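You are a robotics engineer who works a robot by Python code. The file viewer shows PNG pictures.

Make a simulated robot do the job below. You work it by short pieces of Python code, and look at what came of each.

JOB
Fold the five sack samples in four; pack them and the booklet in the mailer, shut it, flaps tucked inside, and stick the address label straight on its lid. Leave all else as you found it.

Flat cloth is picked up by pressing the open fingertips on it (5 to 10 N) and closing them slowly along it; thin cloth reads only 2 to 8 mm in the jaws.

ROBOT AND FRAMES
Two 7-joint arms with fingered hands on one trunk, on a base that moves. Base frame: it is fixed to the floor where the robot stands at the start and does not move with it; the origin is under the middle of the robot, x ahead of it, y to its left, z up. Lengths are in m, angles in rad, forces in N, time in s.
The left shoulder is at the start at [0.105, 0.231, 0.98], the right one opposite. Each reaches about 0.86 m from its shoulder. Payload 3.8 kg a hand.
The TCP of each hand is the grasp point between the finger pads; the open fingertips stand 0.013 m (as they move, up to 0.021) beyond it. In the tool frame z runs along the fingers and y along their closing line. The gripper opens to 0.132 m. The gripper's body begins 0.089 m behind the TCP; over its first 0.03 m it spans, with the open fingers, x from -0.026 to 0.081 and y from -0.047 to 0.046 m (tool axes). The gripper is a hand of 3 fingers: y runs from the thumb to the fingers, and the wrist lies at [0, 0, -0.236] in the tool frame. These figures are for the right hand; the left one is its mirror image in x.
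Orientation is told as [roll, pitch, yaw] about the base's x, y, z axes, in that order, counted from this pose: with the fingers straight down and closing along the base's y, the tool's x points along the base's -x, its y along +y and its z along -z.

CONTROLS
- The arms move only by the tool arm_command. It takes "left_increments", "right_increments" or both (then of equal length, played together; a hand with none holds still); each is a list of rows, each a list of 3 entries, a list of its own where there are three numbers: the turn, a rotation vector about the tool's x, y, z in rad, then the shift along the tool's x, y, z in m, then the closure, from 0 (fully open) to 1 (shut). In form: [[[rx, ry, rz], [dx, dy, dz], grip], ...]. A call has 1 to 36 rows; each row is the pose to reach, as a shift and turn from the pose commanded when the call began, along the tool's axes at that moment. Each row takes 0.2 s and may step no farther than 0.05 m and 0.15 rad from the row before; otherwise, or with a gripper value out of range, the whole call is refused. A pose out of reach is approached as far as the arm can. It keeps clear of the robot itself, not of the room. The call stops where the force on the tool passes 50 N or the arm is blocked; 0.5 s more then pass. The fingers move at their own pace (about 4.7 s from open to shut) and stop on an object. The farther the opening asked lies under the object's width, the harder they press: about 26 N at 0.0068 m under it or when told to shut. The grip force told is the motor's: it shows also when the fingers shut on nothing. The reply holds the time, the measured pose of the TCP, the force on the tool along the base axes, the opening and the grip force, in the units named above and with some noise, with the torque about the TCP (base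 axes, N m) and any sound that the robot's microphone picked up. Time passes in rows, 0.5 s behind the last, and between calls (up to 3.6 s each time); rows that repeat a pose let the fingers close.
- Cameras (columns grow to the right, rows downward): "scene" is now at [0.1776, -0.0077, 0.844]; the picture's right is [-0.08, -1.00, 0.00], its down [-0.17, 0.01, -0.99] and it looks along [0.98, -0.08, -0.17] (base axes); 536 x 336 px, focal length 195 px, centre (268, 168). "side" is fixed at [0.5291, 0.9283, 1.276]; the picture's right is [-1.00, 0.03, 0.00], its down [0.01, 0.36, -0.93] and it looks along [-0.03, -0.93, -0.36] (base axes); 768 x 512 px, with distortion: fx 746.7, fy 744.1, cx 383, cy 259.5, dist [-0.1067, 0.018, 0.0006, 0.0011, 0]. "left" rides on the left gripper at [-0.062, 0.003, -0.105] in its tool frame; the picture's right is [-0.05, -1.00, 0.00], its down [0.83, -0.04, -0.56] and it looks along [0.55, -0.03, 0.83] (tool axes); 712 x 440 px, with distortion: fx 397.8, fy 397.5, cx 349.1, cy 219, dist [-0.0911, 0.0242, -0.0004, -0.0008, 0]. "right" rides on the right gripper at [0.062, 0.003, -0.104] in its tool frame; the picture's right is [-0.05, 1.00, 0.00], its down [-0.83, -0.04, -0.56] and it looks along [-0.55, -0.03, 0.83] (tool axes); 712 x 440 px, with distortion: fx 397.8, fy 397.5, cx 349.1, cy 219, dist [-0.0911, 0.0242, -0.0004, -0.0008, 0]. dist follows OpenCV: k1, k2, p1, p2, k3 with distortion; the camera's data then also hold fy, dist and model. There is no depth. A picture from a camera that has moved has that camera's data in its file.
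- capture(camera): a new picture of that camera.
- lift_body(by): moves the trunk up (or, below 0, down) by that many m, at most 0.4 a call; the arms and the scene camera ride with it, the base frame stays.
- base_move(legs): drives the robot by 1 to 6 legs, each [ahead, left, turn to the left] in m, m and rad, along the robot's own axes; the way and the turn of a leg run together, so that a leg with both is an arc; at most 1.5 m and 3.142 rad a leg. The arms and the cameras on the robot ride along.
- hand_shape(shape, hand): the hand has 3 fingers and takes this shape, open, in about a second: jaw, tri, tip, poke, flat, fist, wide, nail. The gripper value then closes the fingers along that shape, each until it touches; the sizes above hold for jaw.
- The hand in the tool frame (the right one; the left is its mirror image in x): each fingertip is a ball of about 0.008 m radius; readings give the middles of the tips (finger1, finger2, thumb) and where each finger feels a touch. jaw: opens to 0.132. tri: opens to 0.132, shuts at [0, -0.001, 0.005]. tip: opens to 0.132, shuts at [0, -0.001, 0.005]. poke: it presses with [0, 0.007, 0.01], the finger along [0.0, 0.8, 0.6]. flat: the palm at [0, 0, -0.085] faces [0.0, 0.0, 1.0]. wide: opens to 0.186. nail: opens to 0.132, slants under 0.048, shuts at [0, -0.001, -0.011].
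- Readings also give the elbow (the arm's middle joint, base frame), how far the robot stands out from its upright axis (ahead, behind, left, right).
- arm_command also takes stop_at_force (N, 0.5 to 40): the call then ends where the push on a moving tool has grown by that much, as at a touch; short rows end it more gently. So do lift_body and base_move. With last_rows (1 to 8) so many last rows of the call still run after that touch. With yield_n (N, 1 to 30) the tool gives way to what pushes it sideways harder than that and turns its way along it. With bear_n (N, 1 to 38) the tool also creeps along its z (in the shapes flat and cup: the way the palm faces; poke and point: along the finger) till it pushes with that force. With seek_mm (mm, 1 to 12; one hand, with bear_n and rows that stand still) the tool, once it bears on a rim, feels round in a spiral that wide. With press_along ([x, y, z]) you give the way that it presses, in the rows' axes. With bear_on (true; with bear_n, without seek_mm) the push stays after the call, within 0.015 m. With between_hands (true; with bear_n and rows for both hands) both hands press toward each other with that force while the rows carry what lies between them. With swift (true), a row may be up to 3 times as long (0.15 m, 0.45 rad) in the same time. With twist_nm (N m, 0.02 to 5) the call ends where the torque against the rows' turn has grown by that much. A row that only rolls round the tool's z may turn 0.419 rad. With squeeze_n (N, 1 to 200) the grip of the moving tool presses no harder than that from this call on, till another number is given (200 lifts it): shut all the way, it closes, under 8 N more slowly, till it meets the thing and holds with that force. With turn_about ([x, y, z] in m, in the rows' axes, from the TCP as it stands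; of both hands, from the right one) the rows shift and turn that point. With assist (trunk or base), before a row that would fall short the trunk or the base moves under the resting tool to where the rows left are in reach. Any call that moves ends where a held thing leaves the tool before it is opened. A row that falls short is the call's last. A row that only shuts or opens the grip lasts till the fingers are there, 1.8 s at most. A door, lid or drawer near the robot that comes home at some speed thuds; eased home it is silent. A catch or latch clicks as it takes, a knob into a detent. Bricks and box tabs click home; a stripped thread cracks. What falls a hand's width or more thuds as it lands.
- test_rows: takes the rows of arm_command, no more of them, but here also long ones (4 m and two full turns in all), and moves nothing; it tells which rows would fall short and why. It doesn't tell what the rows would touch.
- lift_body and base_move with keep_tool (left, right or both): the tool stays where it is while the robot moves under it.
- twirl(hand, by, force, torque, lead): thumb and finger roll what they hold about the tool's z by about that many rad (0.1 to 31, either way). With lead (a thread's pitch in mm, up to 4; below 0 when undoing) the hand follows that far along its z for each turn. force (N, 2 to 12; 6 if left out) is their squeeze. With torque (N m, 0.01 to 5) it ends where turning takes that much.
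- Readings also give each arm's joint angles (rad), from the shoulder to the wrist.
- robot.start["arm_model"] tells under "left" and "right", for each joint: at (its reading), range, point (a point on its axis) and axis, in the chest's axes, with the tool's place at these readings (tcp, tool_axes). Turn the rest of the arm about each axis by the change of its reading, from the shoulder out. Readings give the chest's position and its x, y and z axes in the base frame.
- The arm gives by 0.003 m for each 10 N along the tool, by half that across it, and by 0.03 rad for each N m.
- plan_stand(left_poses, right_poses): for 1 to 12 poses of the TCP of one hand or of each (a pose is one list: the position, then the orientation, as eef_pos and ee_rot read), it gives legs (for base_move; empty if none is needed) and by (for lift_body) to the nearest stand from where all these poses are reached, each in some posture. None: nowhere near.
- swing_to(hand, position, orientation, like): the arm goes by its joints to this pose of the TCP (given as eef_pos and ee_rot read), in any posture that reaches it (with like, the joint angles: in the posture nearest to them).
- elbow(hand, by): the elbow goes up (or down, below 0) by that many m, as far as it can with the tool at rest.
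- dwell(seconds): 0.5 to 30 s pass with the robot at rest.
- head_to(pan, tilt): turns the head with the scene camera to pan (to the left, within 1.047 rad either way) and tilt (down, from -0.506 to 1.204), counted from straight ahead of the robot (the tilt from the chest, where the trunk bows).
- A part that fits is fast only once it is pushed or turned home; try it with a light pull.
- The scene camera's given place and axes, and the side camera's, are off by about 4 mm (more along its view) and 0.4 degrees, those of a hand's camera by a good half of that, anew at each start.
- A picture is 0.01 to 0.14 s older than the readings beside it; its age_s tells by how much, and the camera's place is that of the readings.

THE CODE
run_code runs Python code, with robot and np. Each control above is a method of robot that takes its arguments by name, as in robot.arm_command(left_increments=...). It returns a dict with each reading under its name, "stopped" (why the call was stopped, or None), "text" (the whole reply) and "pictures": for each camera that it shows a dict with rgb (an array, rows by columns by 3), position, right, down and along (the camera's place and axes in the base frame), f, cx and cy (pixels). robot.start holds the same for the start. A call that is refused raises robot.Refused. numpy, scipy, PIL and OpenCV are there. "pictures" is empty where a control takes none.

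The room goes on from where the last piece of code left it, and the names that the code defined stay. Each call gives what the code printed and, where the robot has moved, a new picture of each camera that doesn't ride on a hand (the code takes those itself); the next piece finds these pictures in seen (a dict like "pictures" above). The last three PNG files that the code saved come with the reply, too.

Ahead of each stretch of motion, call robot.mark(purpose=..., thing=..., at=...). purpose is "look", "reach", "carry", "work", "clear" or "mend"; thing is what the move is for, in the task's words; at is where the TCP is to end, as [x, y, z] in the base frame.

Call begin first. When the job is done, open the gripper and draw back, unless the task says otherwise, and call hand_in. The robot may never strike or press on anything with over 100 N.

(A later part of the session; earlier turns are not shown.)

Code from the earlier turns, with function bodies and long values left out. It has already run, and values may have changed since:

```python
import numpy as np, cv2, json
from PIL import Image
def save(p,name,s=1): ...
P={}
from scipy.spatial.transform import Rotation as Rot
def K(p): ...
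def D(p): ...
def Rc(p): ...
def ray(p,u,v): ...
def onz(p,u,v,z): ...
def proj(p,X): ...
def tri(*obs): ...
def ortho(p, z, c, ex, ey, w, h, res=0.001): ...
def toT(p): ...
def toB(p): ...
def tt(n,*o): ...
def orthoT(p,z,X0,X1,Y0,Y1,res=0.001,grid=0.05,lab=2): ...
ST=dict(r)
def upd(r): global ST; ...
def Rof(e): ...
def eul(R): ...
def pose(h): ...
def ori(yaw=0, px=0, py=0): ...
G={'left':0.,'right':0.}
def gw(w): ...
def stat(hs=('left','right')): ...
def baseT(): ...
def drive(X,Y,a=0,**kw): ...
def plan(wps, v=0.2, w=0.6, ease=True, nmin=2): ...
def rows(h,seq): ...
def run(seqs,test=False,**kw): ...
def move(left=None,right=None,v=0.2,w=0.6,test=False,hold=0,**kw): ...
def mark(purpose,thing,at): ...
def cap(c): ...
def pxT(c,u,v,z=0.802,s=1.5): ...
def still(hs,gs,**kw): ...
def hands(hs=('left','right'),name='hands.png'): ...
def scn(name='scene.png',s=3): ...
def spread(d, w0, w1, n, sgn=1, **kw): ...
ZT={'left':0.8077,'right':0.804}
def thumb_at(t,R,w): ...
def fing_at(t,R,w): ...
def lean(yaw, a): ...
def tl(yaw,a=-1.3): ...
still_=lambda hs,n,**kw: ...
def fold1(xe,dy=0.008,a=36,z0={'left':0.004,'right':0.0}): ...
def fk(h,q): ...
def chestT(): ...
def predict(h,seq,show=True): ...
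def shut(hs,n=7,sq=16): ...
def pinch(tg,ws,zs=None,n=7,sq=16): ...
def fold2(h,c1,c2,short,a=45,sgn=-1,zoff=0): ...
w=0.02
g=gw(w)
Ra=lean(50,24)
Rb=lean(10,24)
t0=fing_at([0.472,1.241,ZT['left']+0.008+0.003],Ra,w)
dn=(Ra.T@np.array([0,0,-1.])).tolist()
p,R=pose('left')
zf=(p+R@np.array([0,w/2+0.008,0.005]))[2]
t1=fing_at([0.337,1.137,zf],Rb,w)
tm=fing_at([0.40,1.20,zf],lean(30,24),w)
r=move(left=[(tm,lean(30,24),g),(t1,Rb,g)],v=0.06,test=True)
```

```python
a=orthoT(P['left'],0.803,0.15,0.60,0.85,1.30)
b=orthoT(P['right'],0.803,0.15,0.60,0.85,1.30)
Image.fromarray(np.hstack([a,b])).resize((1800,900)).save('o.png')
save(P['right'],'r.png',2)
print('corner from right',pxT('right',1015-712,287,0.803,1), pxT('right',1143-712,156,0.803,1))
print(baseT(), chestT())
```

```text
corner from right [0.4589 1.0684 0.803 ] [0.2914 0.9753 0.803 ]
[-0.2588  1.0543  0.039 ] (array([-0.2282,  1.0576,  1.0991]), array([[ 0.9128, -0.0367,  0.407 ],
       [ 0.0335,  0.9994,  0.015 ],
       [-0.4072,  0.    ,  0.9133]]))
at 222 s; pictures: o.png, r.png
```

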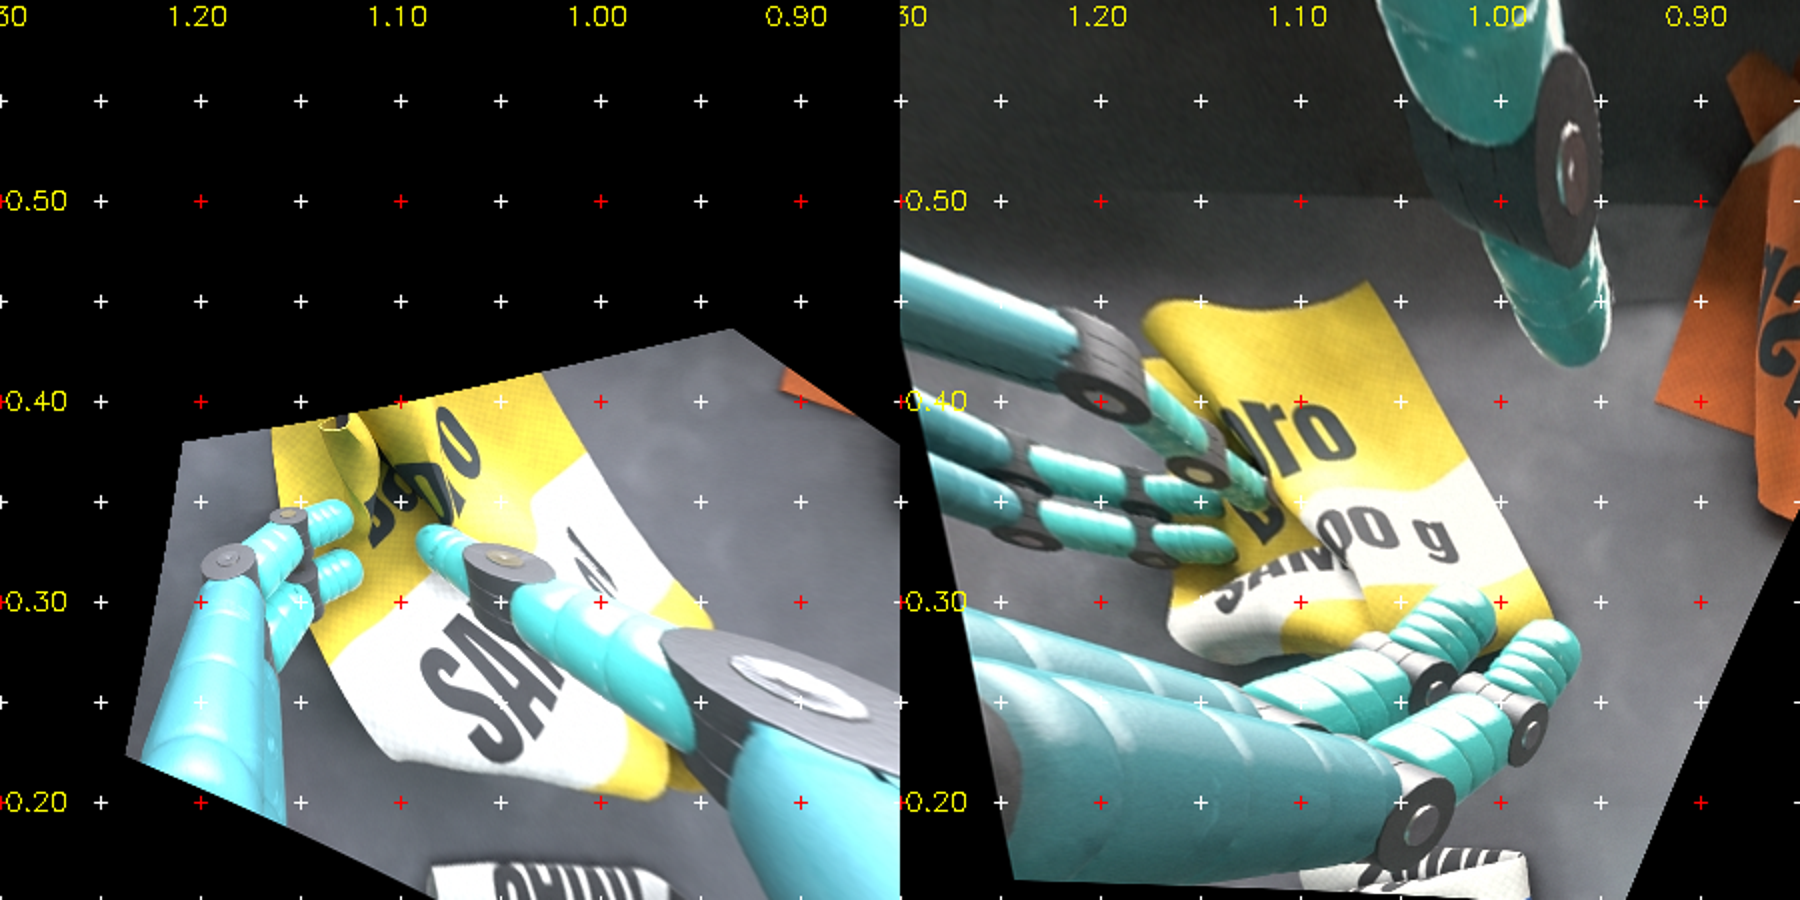

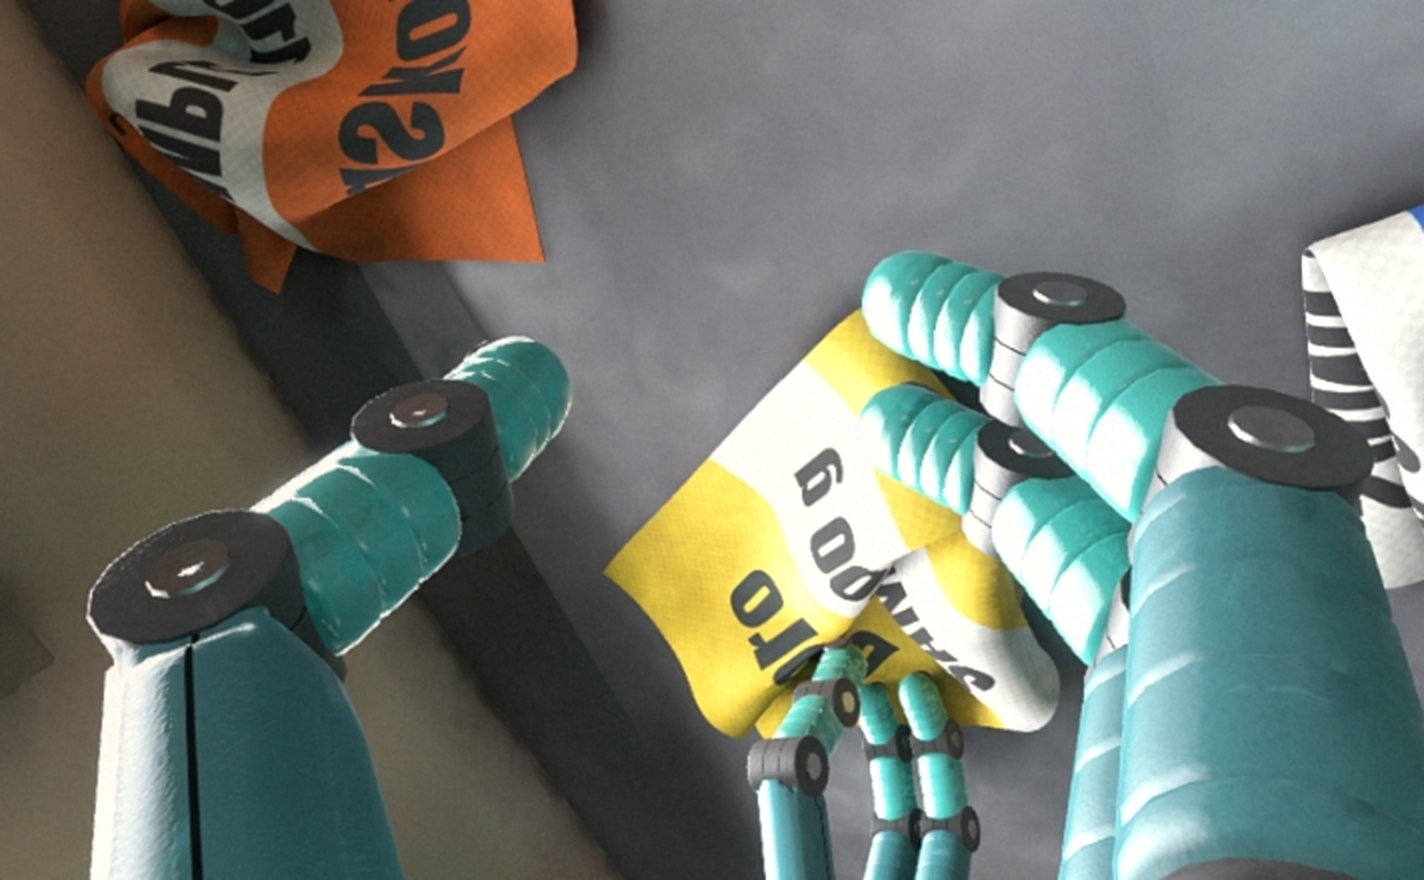

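```python
o=np.array([0.459,1.068]); e=np.array([0.875,0.484]); n=np.array([-0.484,0.875])
Rr=tl(115); th=np.r_[o-0.008*e+0.033*n,0.812]; pr=thumb_at(th,Rr,0.033); print(pr)
s=plan({'right':[([pr[0]-0.02,pr[1]-0.03,0.89],Rr,gw(0.033)),([pr[0],pr[1],0.82],Rr,gw(0.033))]})
_=predict('right',s['right'])
c,C=chestT(); 
for h in ('left','right'):
    p,R,pp=fk(h,np.array(ST[h+'_joint angles'])); print(h,'shoulder',c+C@pp[1])
run(s,test=True);
```

```text
[0.413  1.0823 0.8166]
[ 1.71  0.9  -0.95  1.96  1.16 -1.9  -1.44] elb [0.123 0.695 1.083] wr [0.187 0.978 1.154] 0.0
[ 1.78  0.78 -0.98  1.6   1.24 -1.78 -1.91] elb [0.138 0.735 1.089] wr [0.265 0.996 1.158] 0.0
[ 1.86  0.59 -1.02  1.14  1.32 -1.72 -2.41] elb [0.149 0.802 1.094] wr [0.342 1.025 1.147] 0.0
[ 2.03  0.17 -1.11  0.21  1.39 -1.62 -3.  ] elb [0.127 0.946 1.11 ] wr [0.402 1.063 1.112] 0.0235
[ 1.96  0.16 -1.3   0.26  1.54 -1.51 -3.  ] elb [0.147 0.859 1.078] wr [0.367 1.061 1.052] 0.056
left shoulder [-0.1916  1.2957  1.1015]
right shoulder [-0.1738  0.8233  1.1028]
right hand would fall short: row 11, 12 (row 11: joint 7 at its end (1 is at the shoulder); short by 0.041 m and 0.0 rad; the last pose is in reach with the trunk moved by -0.15 m; with assist the robot looks for a place from which the rows are in reach)
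right fingertips at the last pose, as now bent (base frame): [[0.471, 1.005, 0.815], [0.455, 1.023, 0.816], [0.51, 1.056, 0.816]]
at 222 s; pictures: scene, side
```

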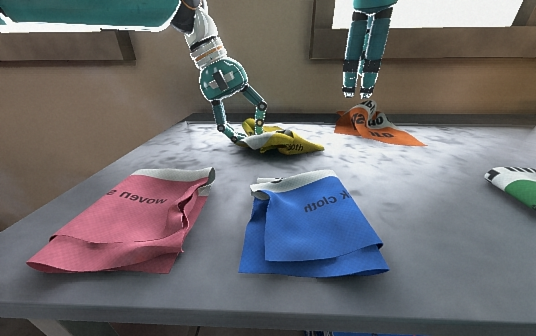

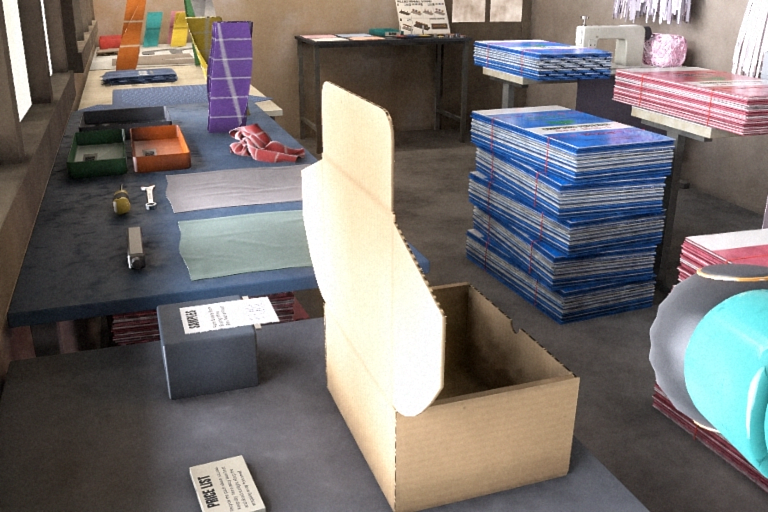

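```python
p,R=pose('left'); a=p+R@np.array([0,0.018,0.005]); print('anchor',a)
def rotz(d): return Rot.from_euler('z',d,degrees=True).as_matrix()
sh=np.array([-0.018,0.012,-0.0006]); dA=-30
wl=[(a+sh*k+rotz(dA*k)@(p-a),rotz(dA*k)@R,G['left']) for k in (0.5,1)]
o2=(a+sh+rotz(dA)@(np.r_[o,a[2]]-a))[:2]; print('o2',o2)
Rr=tl(90); pr=thumb_at(np.r_[o2+[-0.008,0.033],0.812],Rr,0.033); print(pr)
wr=[([0.31,0.96,0.915],lean(80,12),gw(0.033)),([pr[0]-0.005,pr[1]-0.03,0.875],Rr,gw(0.033))]
s=plan({'left':wl,'right':wr},v=0.1,w=0.4)
_=predict('right',s['right']+[(pr,Rr,0)]); _=predict('left',s['left'])
run(s,test=True);
```

```text
anchor [0.3382 1.1378 0.8153]
o2 [0.3899 1.0289]
[0.3565 1.0619 0.8166]
[ 1.69  0.92 -0.94  1.98  1.16 -1.9  -1.42] elb [0.12  0.689 1.082] wr [0.184 0.973 1.152] 0.0
[ 1.7   0.87 -0.94  1.74  1.25 -1.79 -1.74] elb [0.126 0.703 1.077] wr [0.245 0.967 1.149] 0.0
[ 1.74  0.73 -0.97  1.42  1.32 -1.75 -2.  ] elb [0.14  0.749 1.073] wr [0.307 0.99  1.133] 0.0
[ 1.82  0.52 -1.01  1.03  1.35 -1.74 -2.25] elb [0.149 0.82  1.074] wr [0.357 1.032 1.111] 0.0
[ 1.78  0.39 -1.05  0.86  1.3  -1.62 -2.29] elb [0.144 0.857 1.05 ] wr [0.362 1.062 1.053] 0.0
[ 1.63  0.79 -1.08  1.34 -1.54  1.24 -0.63] elb [0.101 1.42  1.042] wr [0.323 1.219 1.043] 0.0001
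[ 1.63  0.78 -1.06  1.29 -1.47  1.3  -0.86] elb [0.103 1.417 1.042] wr [0.332 1.225 1.043] 0.0
[ 1.63  0.76 -1.06  1.24 -1.43  1.37 -1.05] elb [0.105 1.412 1.042] wr [0.34  1.227 1.043] 0.0
[ 1.64  0.75 -1.06  1.2  -1.4   1.43 -1.21] elb [0.107 1.407 1.042] wr [0.346 1.228 1.042] 0.0001
[ 1.64  0.75 -1.06  1.2  -1.4   1.43 -1.21] elb [0.107 1.407 1.042] wr [0.346 1.228 1.042] 0.0001
every row is in reach
left fingertips at the last pose, as now bent (base frame): [[0.388, 1.071, 0.812], [0.364, 1.072, 0.812], [0.374, 1.038, 0.828]]
right fingertips at the last pose, as now bent (base frame): [[0.415, 0.948, 0.87], [0.409, 0.971, 0.871], [0.472, 0.978, 0.87]]
at 222 s; pictures: scene, side
```

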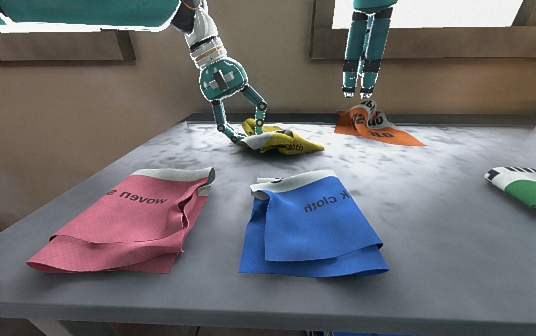

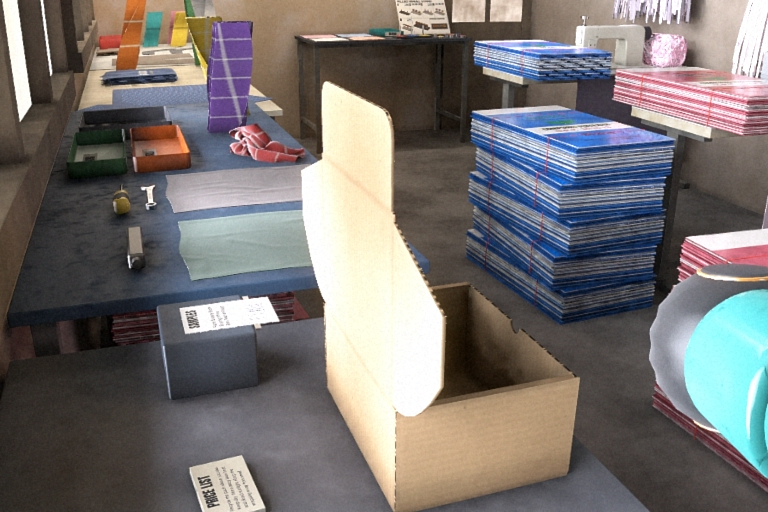

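```python
loc=R.T@(a-p)
wl=[]
for k in (0.5,1):
    Rk=lean(10+dA*k,24+9*k); wl.append((a+sh*k-Rk@loc,Rk,G['left']))
mark('work','yellow sample',wl[-1][0])
move(left=wl,right=wr,v=0.1,w=0.4); stat()
hands()
a_=orthoT(P['left'],0.803,0.15,0.55,0.85,1.25); b_=orthoT(P['right'],0.803,0.15,0.55,0.85,1.25)
Image.fromarray(np.hstack([a_,b_])).resize((1600,800)).save('o.png'); scn()
```

```text
left p [0.3161 1.1367 0.8291] rot [-33.2   0.2 -20. ] F [ 2.1 -1.5  3. ] w 0.0201 ff 0.1 q [ 1.59  0.73 -0.98  1.1  -1.3   1.44 -1.33]
right p [0.3518 1.0322 0.8748] rot [ 1.5  0.2 90. ] F [-0.1 -0.1 -0.1] w 0.0336 ff 0.0 q [ 1.84  0.52 -1.07  1.01  1.4  -1.71 -2.25]
  > left joints allow a turn about the tool's z of: [1.571, -4.887]
  > right joints allow a turn about the tool's z of: [5.411, -0.698]
at 225 s; pictures: scene, side, hands.png, o.png, scene.png
```

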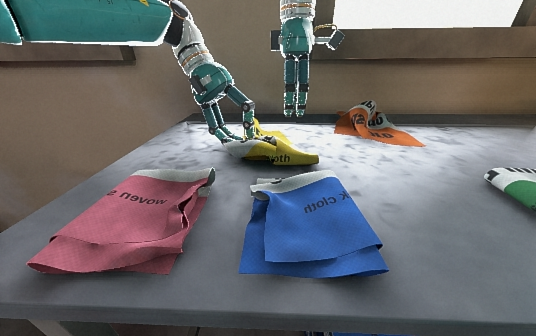

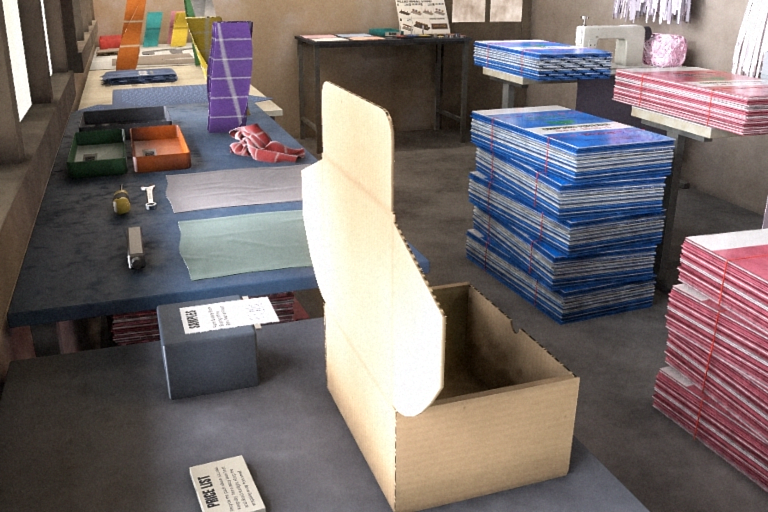

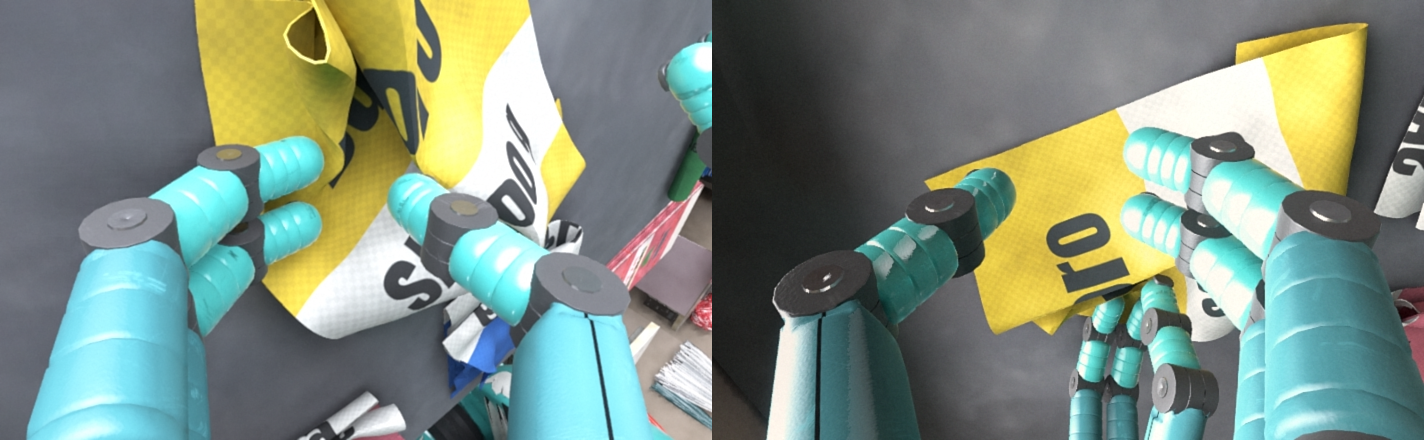

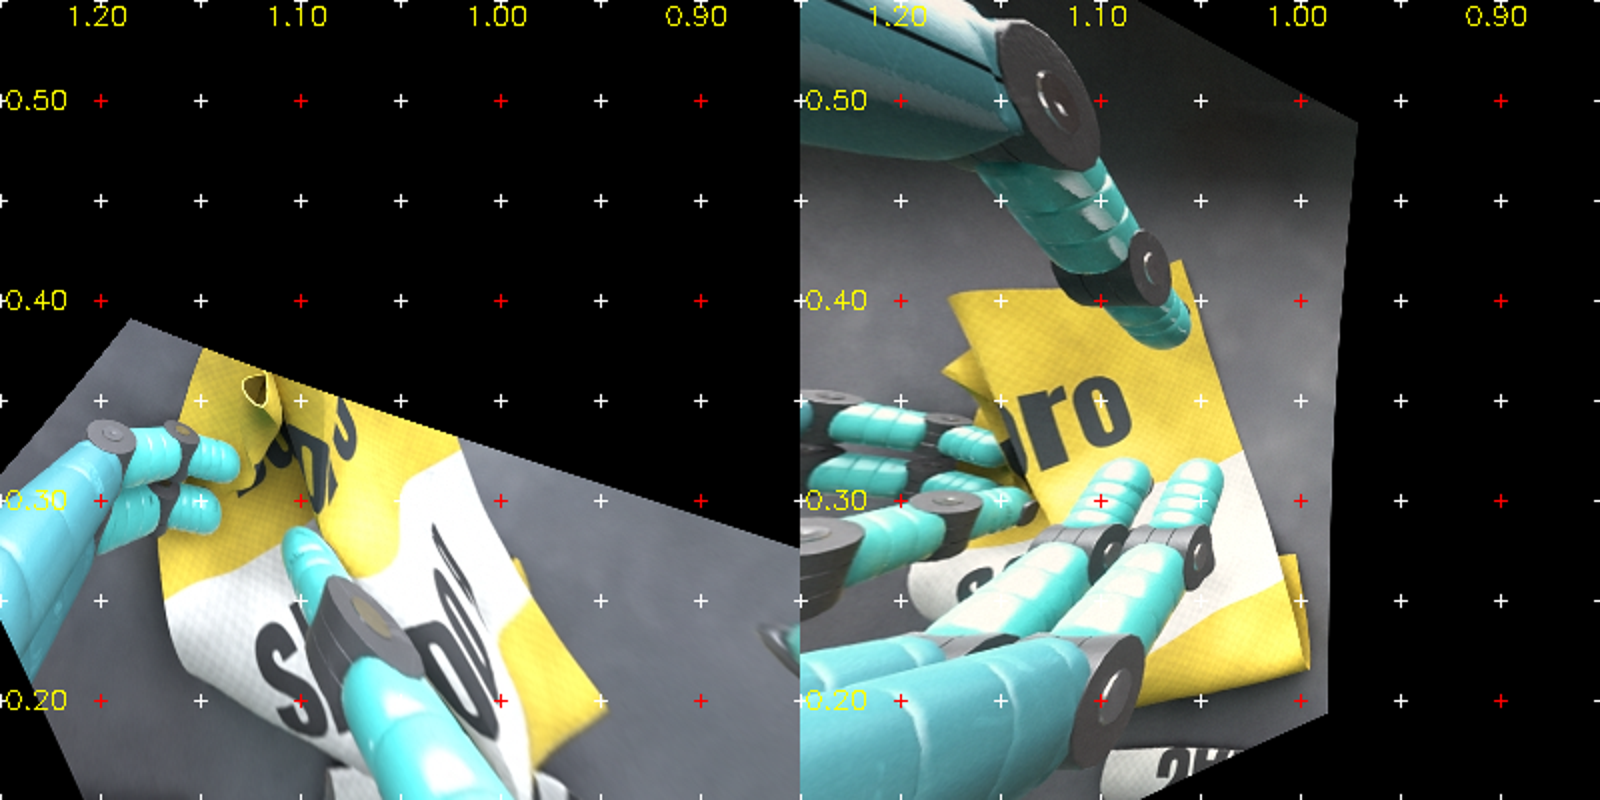

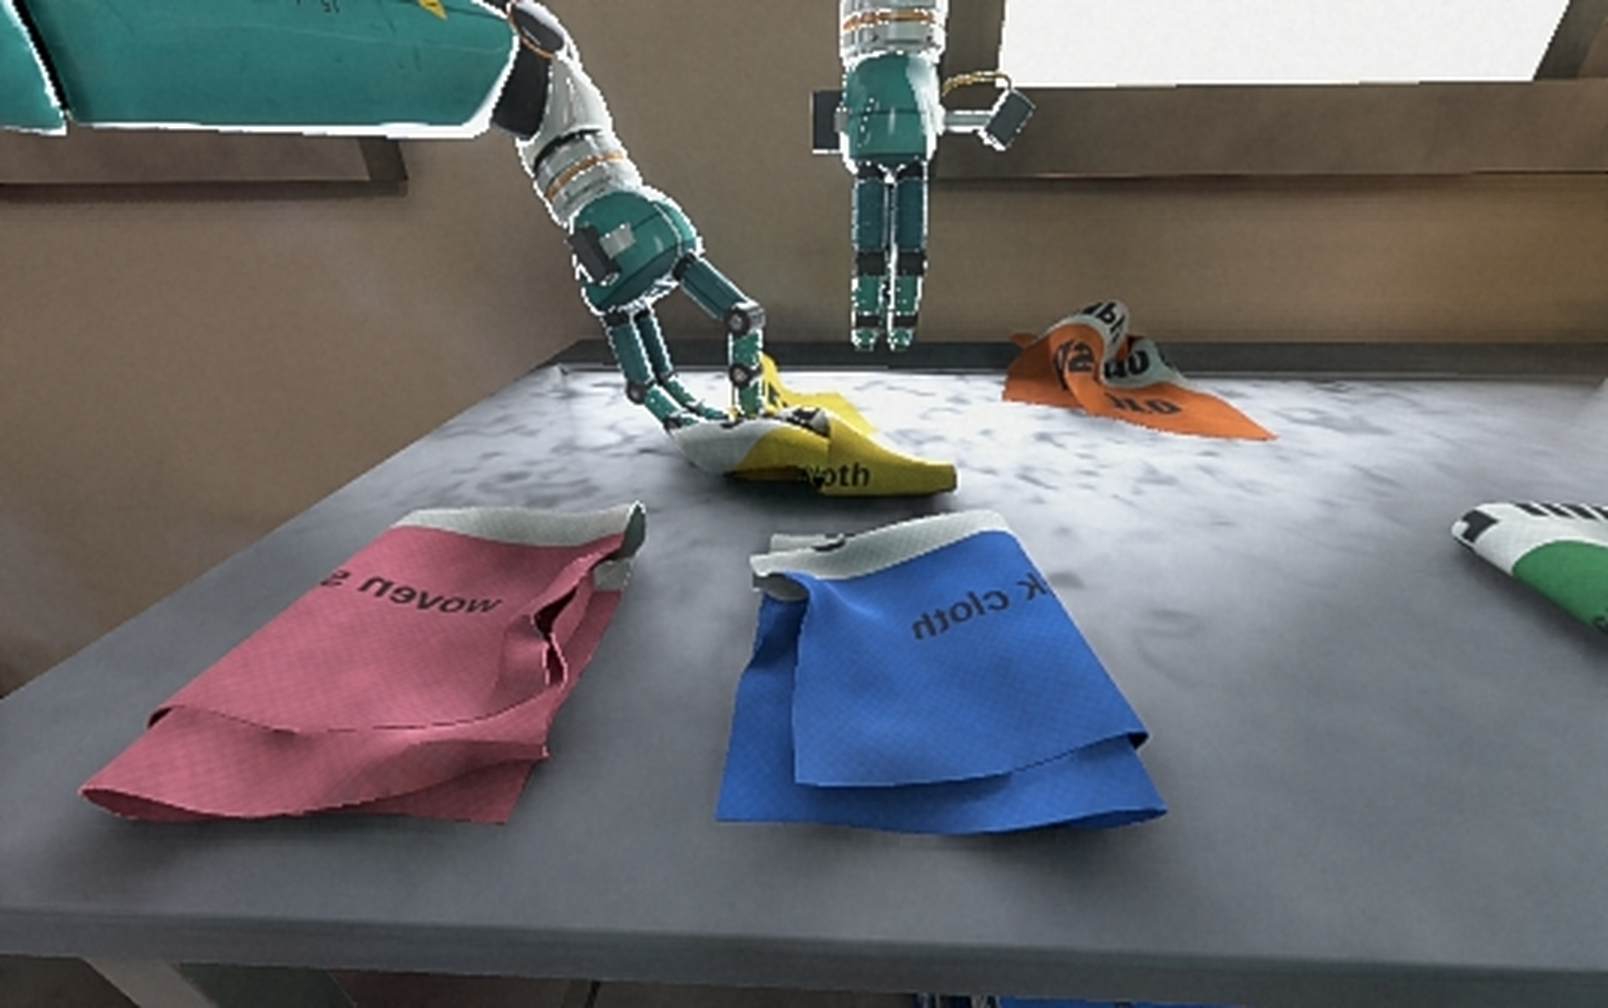

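```python
o=pxT('right',924-712,181,0.805,1); o_=pxT('right',1115-712,110,0.807,1); print(o,o_)
e=(o-o_)[:2]; e/=np.linalg.norm(e); n=np.array([-e[1],e[0]]); yaw=90+np.degrees(np.arctan2(e[1],e[0])); print(yaw)
Rr=tl(102); pr=thumb_at(np.r_[o[:2]-0.009*e+0.031*n,0.812],Rr,0.033); print(pr)
mark('reach','yellow sample',pr)
b=baseT(); drive(b[0]+0.035,b[1],b[2],keep_tool='both'); stat()
s=plan({'right':[([pr[0],pr[1]-0.005,0.845],Rr,gw(0.033)),([pr[0],pr[1],0.82],Rr,gw(0.033))]})
_=predict('right',s['right']); print(ST['text'])
```

```text
[0.42   1.0592 0.805 ] [0.326  1.0284 0.807 ]
108.12315855789166
[0.3769 1.0806 0.8166]
base [-0.2277  1.0559  0.036 ] None
left p [0.3158 1.1371 0.8294] rot [-33.1   0.2 -19.9] F [ 1.4 -1.5  3.4] w 0.0198 ff 0.1 q [ 1.53  0.82 -0.97  1.33 -1.3   1.4  -1.21]
right p [0.3514 1.0318 0.8751] rot [ 1.2  0.2 89.9] F [ 0.1  0.2 -0.4] w 0.0336 ff 0.1 q [ 1.79  0.6  -1.05  1.25  1.41 -1.73 -2.1 ]
[ 1.81  0.54 -1.06  1.16  1.4  -1.72 -2.18] elb [0.183 0.812 1.075] wr [0.366 1.046 1.109] 0.0
[ 1.81  0.38 -1.12  0.91  1.35 -1.61 -2.43] elb [0.179 0.862 1.056] wr [0.382 1.082 1.056] 0.0
[ 1.81  0.38 -1.12  0.91  1.35 -1.61 -2.43] elb [0.179 0.862 1.056] wr [0.382 1.082 1.056] 0.0
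t: 226.4
left_eef_pos: [0.3766, 1.0588, 0.8294]
left_ee_rot: [-0.578, 0.003, -0.052]
left_force: [1.8, -1.0, 3.4]
left_wrist_torque: [-0.08, 0.14, -0.11]
left_grip_width: 0.0198
left_finger_force: 0.1
left_shape: jaw
left_fingertips: [[-0.0123, 0.0175, 0.0063], [0.0121, 0.0188, 0.0048], [0.0002, -0.0182, 0.0042]]
left_joint angles: [1.527, 0.822, -0.974, 1.328, -1.304, 1.396, -1.21]
left_elbow: [0.1041, 1.291, 1.023]
right_eef_pos: [0.4412, 0.9684, 0.8751]
right_ee_rot: [0.021, 0.003, 1.864]
right_force: [0.0, 0.2, -0.4]
right_wrist_torque: [-0.05, 0.01, 0.01]
right_grip_width: 0.0336
right_finger_force: 0.1
right_shape: jaw
right_fingertips: [[0.0131, 0.0234, 0.0055], [-0.0119, 0.0235, 0.0046], [-0.0003, -0.0259, 0.0046]]
right_joint angles: [1.789, 0.597, -1.047, 1.248, 1.41, -1.733, -2.098]
right_elbow: [0.3482, 0.6912, 1.0731]
trunk travel left (down, up): [-0.399, 0.083]
robot x, y, heading: [-0.1199, 0.8231, 0.331]
stands out: [0.66, 0.28, 0.44, 0.35]
chest position: [-0.0878, 0.8345, 1.0998]
chest axes: [[0.8641, 0.2978, -0.4058], [-0.3258, 0.9454, 0.0], [0.3837, 0.1322, 0.914]]
head pan, tilt: [0.002, 0.497]
at 226 s; pictures: scene, side
```

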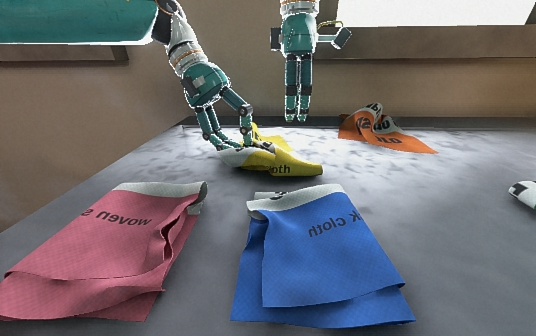

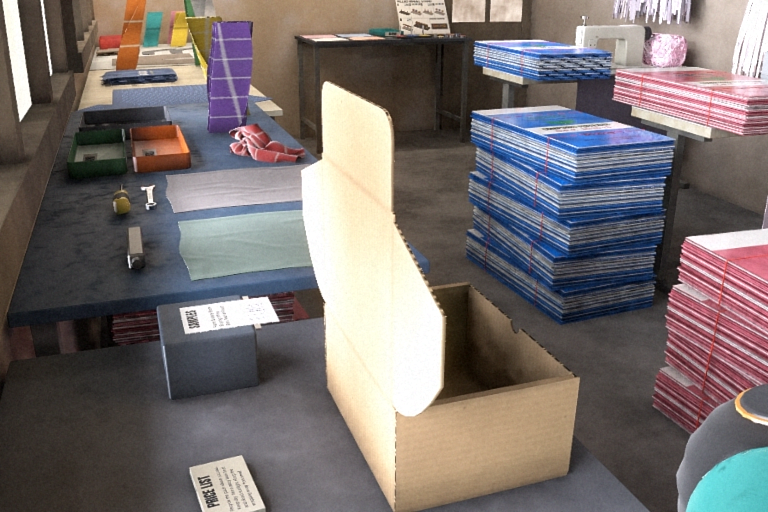

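```python
move(right=[([pr[0],pr[1]-0.002,0.835],Rr,gw(0.033))],v=0.1); stat(['right'])
p0=P['right']; hands()
b_=orthoT(P['right'],0.803,0.25,0.50,0.95,1.20,res=0.0004)
Image.fromarray(b_).save('o.png')
```

```text
right p [0.3769 1.0785 0.8352] rot [  1.3   0.2 102. ] F [ 0.3  0.  -0.2] w 0.0336 ff 0.1 q [ 1.82  0.39 -1.1   0.92  1.36 -1.64 -2.42]
  > right joints allow a turn about the tool's z of: [5.585, -0.524]
at 228 s; pictures: scene, side, hands.png, o.png
```

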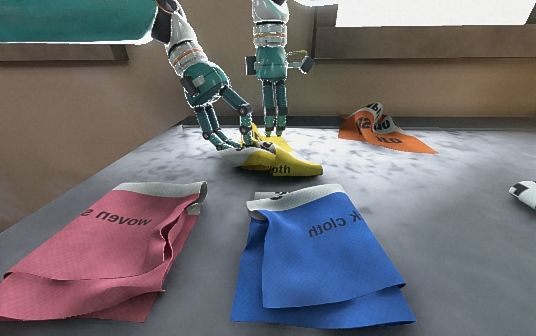

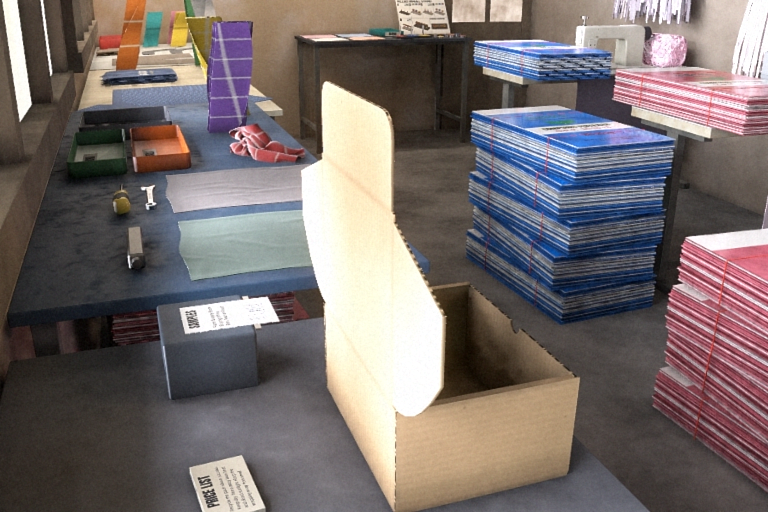

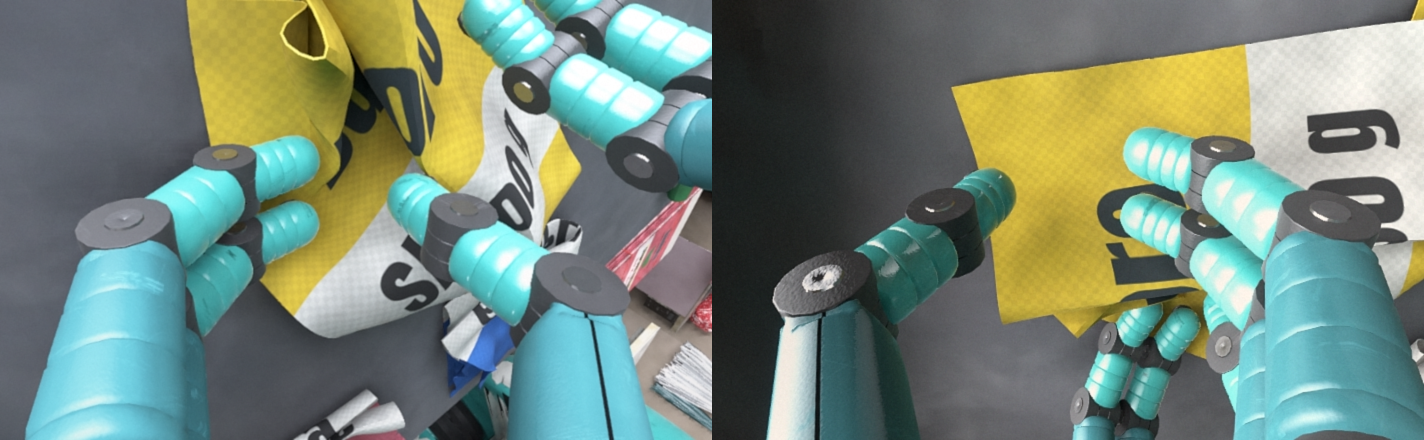

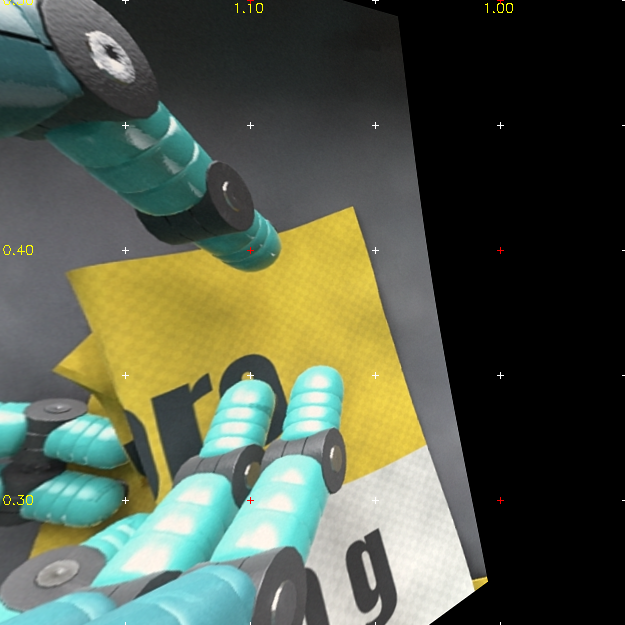

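```python
mark('reach','yellow sample',[0.374,1.081,0.816])
r=pinch({'right':([0.374,1.081],Rr)},{'right':0.033}); hands()
```

```text
right p [0.3742 1.0808 0.816 ] rot [  1.   -0.4 101.8] F [-0.1 -1.   9.4] w 0.0342 ff 0.1 q [ 1.79  0.39 -1.1   0.93  1.34 -1.61 -2.42]
  > right joints allow a turn about the tool's z of: [5.585, -0.524]
right p [0.3736 1.0816 0.8134] rot [  1.1  -0.4 101.9] F [-0.  -0.5  5.9] w 0.0072 ff 15.6 q [ 1.79  0.38 -1.1   0.93  1.34 -1.6  -2.42]
  > right joints allow a turn about the tool's z of: [5.585, -0.524]
[[0.0125, 0.0057, 0.0027], [-0.0127, 0.007, 0.0037], [0.0, -0.0067, 0.0013]]
at 233 s; pictures: scene, side, hands.png
```

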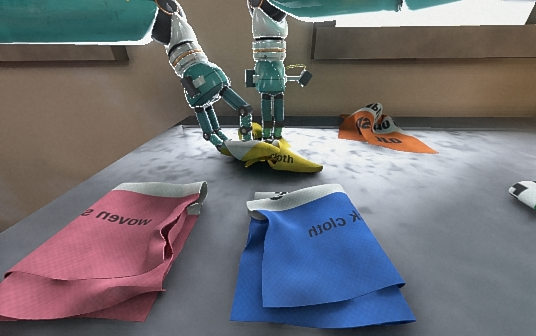

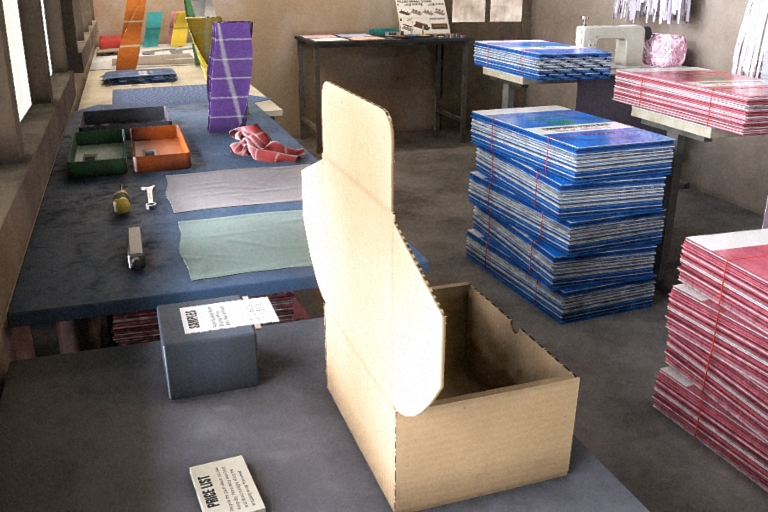

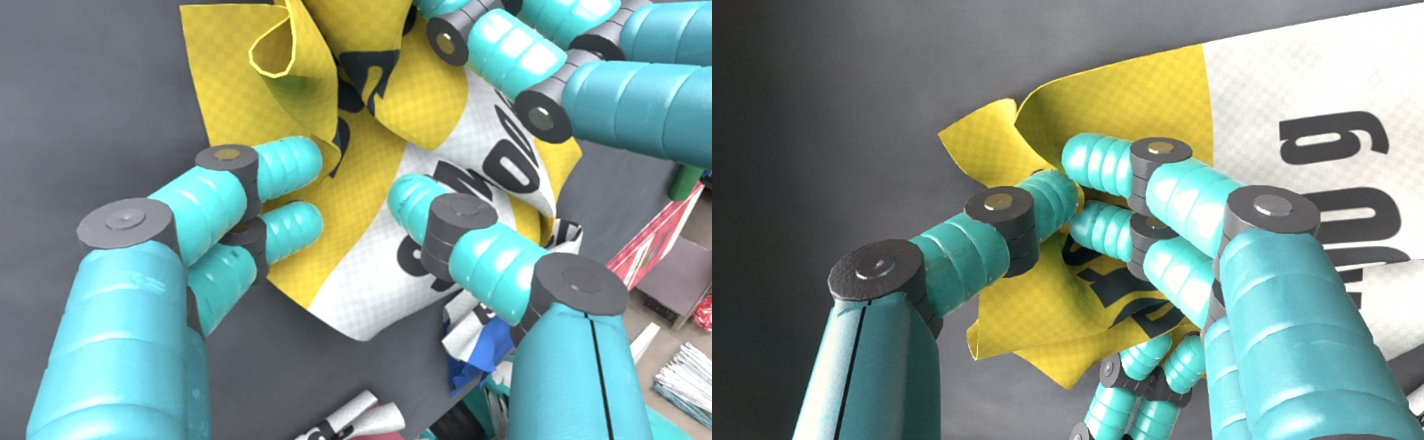

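```python
D=pxT('left',181,6,0.808,1); print(D, pxT('right',1063-712,388,0.804,1), pxT('left',208,143,0.808,1))
mark('work','yellow sample',[0.365,0.972,0.835])
move(right=[([0.374,1.06,0.828],tl(100),1),([0.365,0.972,0.835],tl(90),1)],v=0.12); stat()
hands()
a_=orthoT(P['left'],0.807,0.15,0.55,0.85,1.25); b_=orthoT(P['right'],0.803,0.15,0.55,0.85,1.25)
Image.fromarray(np.hstack([a_,b_])).resize((1600,800)).save('o.png')
```

```text
Traceback (most recent call last):
  File "code82", line 1, in <module>
    D=pxT('left',181,6,0.808,1); print(D, pxT('right',1063-712,388,0.804,1), pxT('left',208,143,0.808,1))
                                          ~~~^^^^^^^^^^^^^^^^^^^^^^^^^^^^^^
  File "code10", line 4, in pxT
    return toT(onz(p,u/s,v/s,z))
               ~~~^^^^^^^^^^^^^
  File "code2", line 12, in onz
    o,d=ray(p,u,v); return o+d*(z-o[2])/d[2]
        ~~~^^^^^^^
  File "code2", line 9, in ray
    xy=cv2.undistortPointsIter(np.array([[[u,v]]],float),K(p),D(p),None,None,(3,50,1e-9))[0,0]
                                                              ~^^^
TypeError: 'numpy.ndarray' object is not callable
at 233 s; pictures: none, as the robot has not moved
```

```python
import linecache
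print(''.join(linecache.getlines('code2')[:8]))
src=[l for l in linecache.getlines('code2') if l.startswith('def D(') or l.startswith('D=')]
print(src); exec(src[0])
Dc=pxT('left',181,6,0.808,1); print(Dc, pxT('right',1063-712,388,0.804,1), pxT('left',208,143,0.808,1))
mark('work','yellow sample',[0.365,0.972,0.835])
move(right=[([0.374,1.06,0.828],tl(100),1),([0.365,0.972,0.835],tl(90),1)],v=0.12); stat()
hands()
a_=orthoT(P['left'],0.807,0.15,0.55,0.85,1.25); b_=orthoT(P['right'],0.803,0.15,0.55,0.85,1.25)
Image.fromarray(np.hstack([a_,b_])).resize((1600,800)).save('o.png')
```

```text
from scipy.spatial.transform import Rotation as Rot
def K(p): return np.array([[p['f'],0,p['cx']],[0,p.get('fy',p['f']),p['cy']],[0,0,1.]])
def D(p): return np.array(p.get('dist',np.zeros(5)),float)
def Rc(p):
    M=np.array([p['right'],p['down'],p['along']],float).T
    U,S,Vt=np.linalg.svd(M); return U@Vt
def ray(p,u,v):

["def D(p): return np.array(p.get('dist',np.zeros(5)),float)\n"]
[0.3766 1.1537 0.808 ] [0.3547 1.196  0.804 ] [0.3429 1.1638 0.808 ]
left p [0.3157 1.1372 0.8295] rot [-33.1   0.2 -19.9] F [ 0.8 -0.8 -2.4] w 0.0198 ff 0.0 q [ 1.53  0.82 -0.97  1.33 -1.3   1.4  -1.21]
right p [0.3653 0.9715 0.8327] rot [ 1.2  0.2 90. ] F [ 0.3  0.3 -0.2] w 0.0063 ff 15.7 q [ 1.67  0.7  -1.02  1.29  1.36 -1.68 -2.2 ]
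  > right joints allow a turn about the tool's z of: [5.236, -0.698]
at 235 s; pictures: scene, side, hands.png, o.png
```

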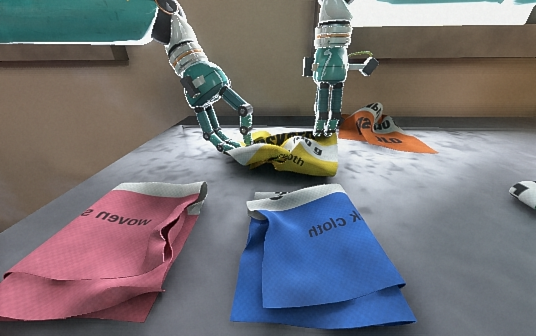

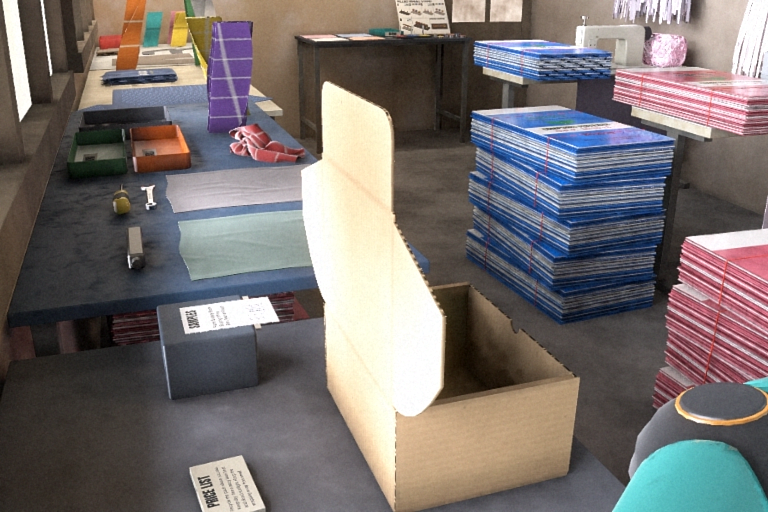

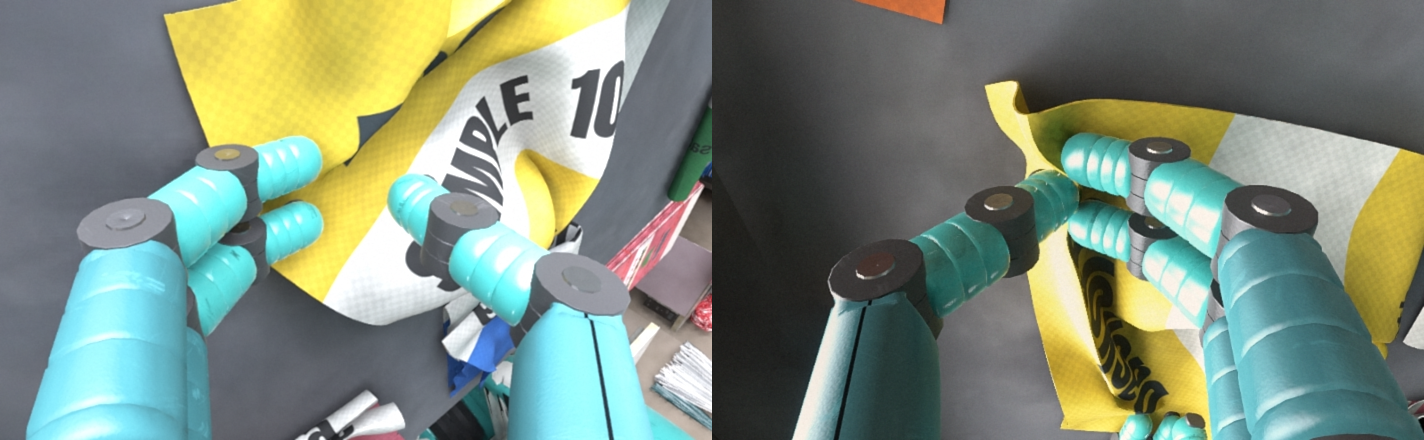

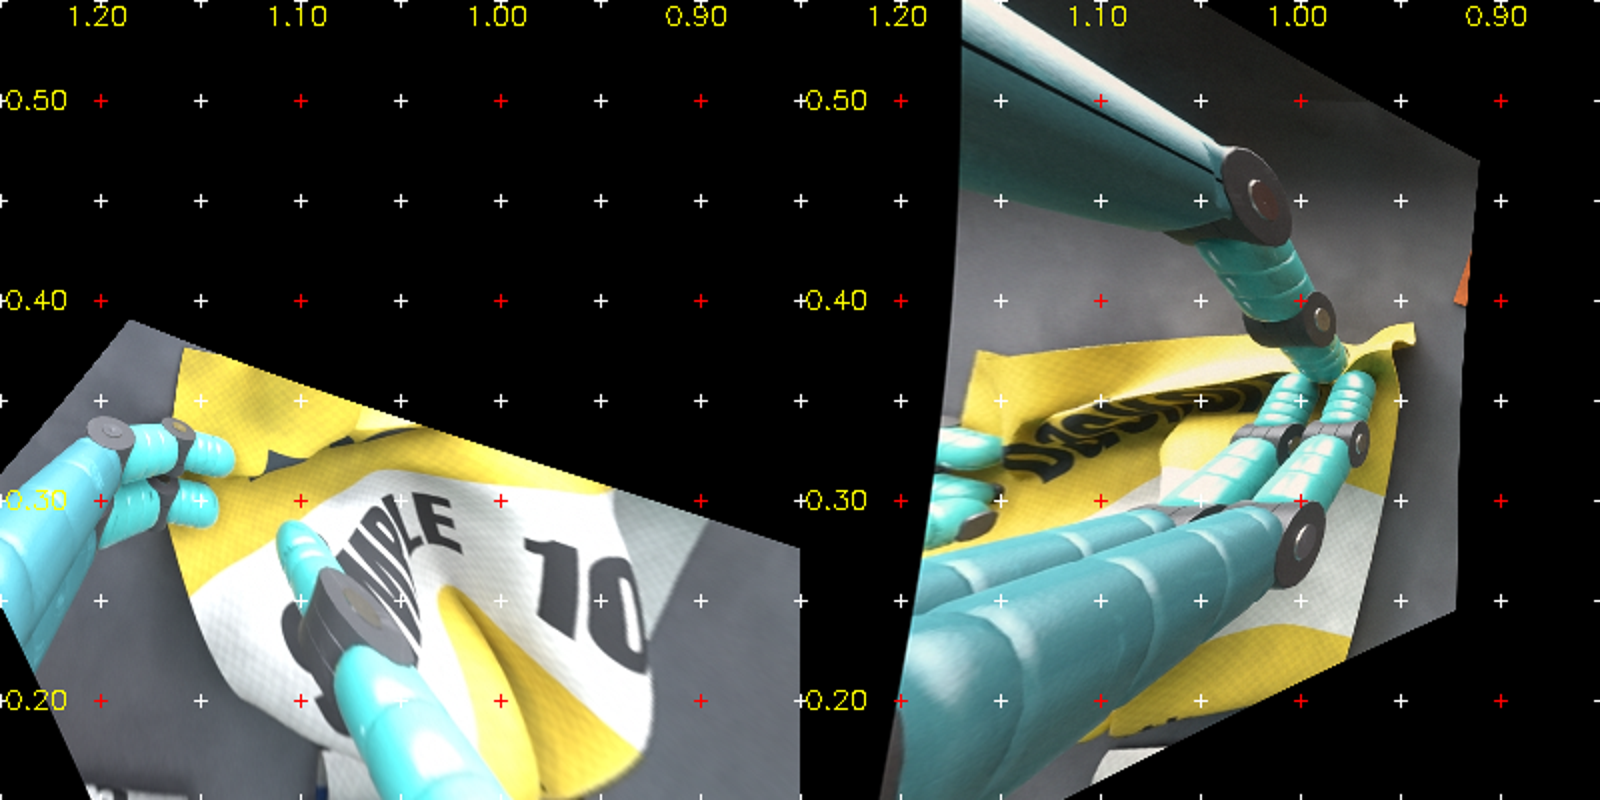

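```python
Rl=tl(88); pl=thumb_at([0.368,1.127,0.815],Rl,0.033); print(pl)
p,R=pose('left')
wl=[(p+[0.002,0.003,0.025],lean(-5,26),gw(0.025)),([0.335,1.135,0.865],lean(45,10),gw(0.033)),([pl[0],pl[1],0.848],Rl,gw(0.033))]
s=plan({'left':wl},v=0.15,w=0.72); _=predict('left',s['left'])
mark('reach','yellow sample',pl)
run(s); stat(); hands()
a_=orthoT(P['left'],0.807,0.22,0.47,0.98,1.23,res=0.0004)
Image.fromarray(a_).save('o.png')
```

```text
[0.3426 1.1279 0.8196]
[ 1.54  0.85 -0.98  1.39 -1.33  1.37 -1.1 ] elb [0.12  1.446 1.03 ] wr [0.351 1.256 1.039] 0.0
[ 1.62  0.92 -1.05  1.59 -1.5   1.31 -0.52] elb [0.121 1.457 1.059] wr [0.315 1.23  1.077] 0.0
[ 1.71  0.88 -1.13  1.61 -1.63  1.37  0.  ] elb [0.133 1.437 1.078] wr [0.305 1.193 1.092] 0.0
[ 1.79  0.79 -1.18  1.53 -1.68  1.48  0.44] elb [0.148 1.406 1.088] wr [0.312 1.156 1.098] 0.0
[ 1.81  0.7  -1.2   1.38 -1.65  1.57  0.79] elb [0.157 1.376 1.086] wr [0.335 1.135 1.092] 0.0
[ 1.82  0.65 -1.21  1.29 -1.64  1.6   0.96] elb [0.16  1.361 1.082] wr [0.348 1.128 1.084] 0.0
left p [0.3435 1.1282 0.8477] rot [ 1.4 -0.2 88.2] F [ 0.4 -0.3 -0.4] w 0.0318 ff 0.1 q [ 1.81  0.64 -1.19  1.28 -1.66  1.62  0.96]
right p [0.3654 0.9715 0.8324] rot [ 1.2  0.3 90. ] F [ 0.5  0.4 -0.1] w 0.0063 ff 16.0 q [ 1.67  0.7  -1.02  1.28  1.36 -1.68 -2.2 ]
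  > left joints allow a turn about the tool's z of: [3.84, -2.094]
at 238 s; pictures: scene, side, hands.png, o.png
```

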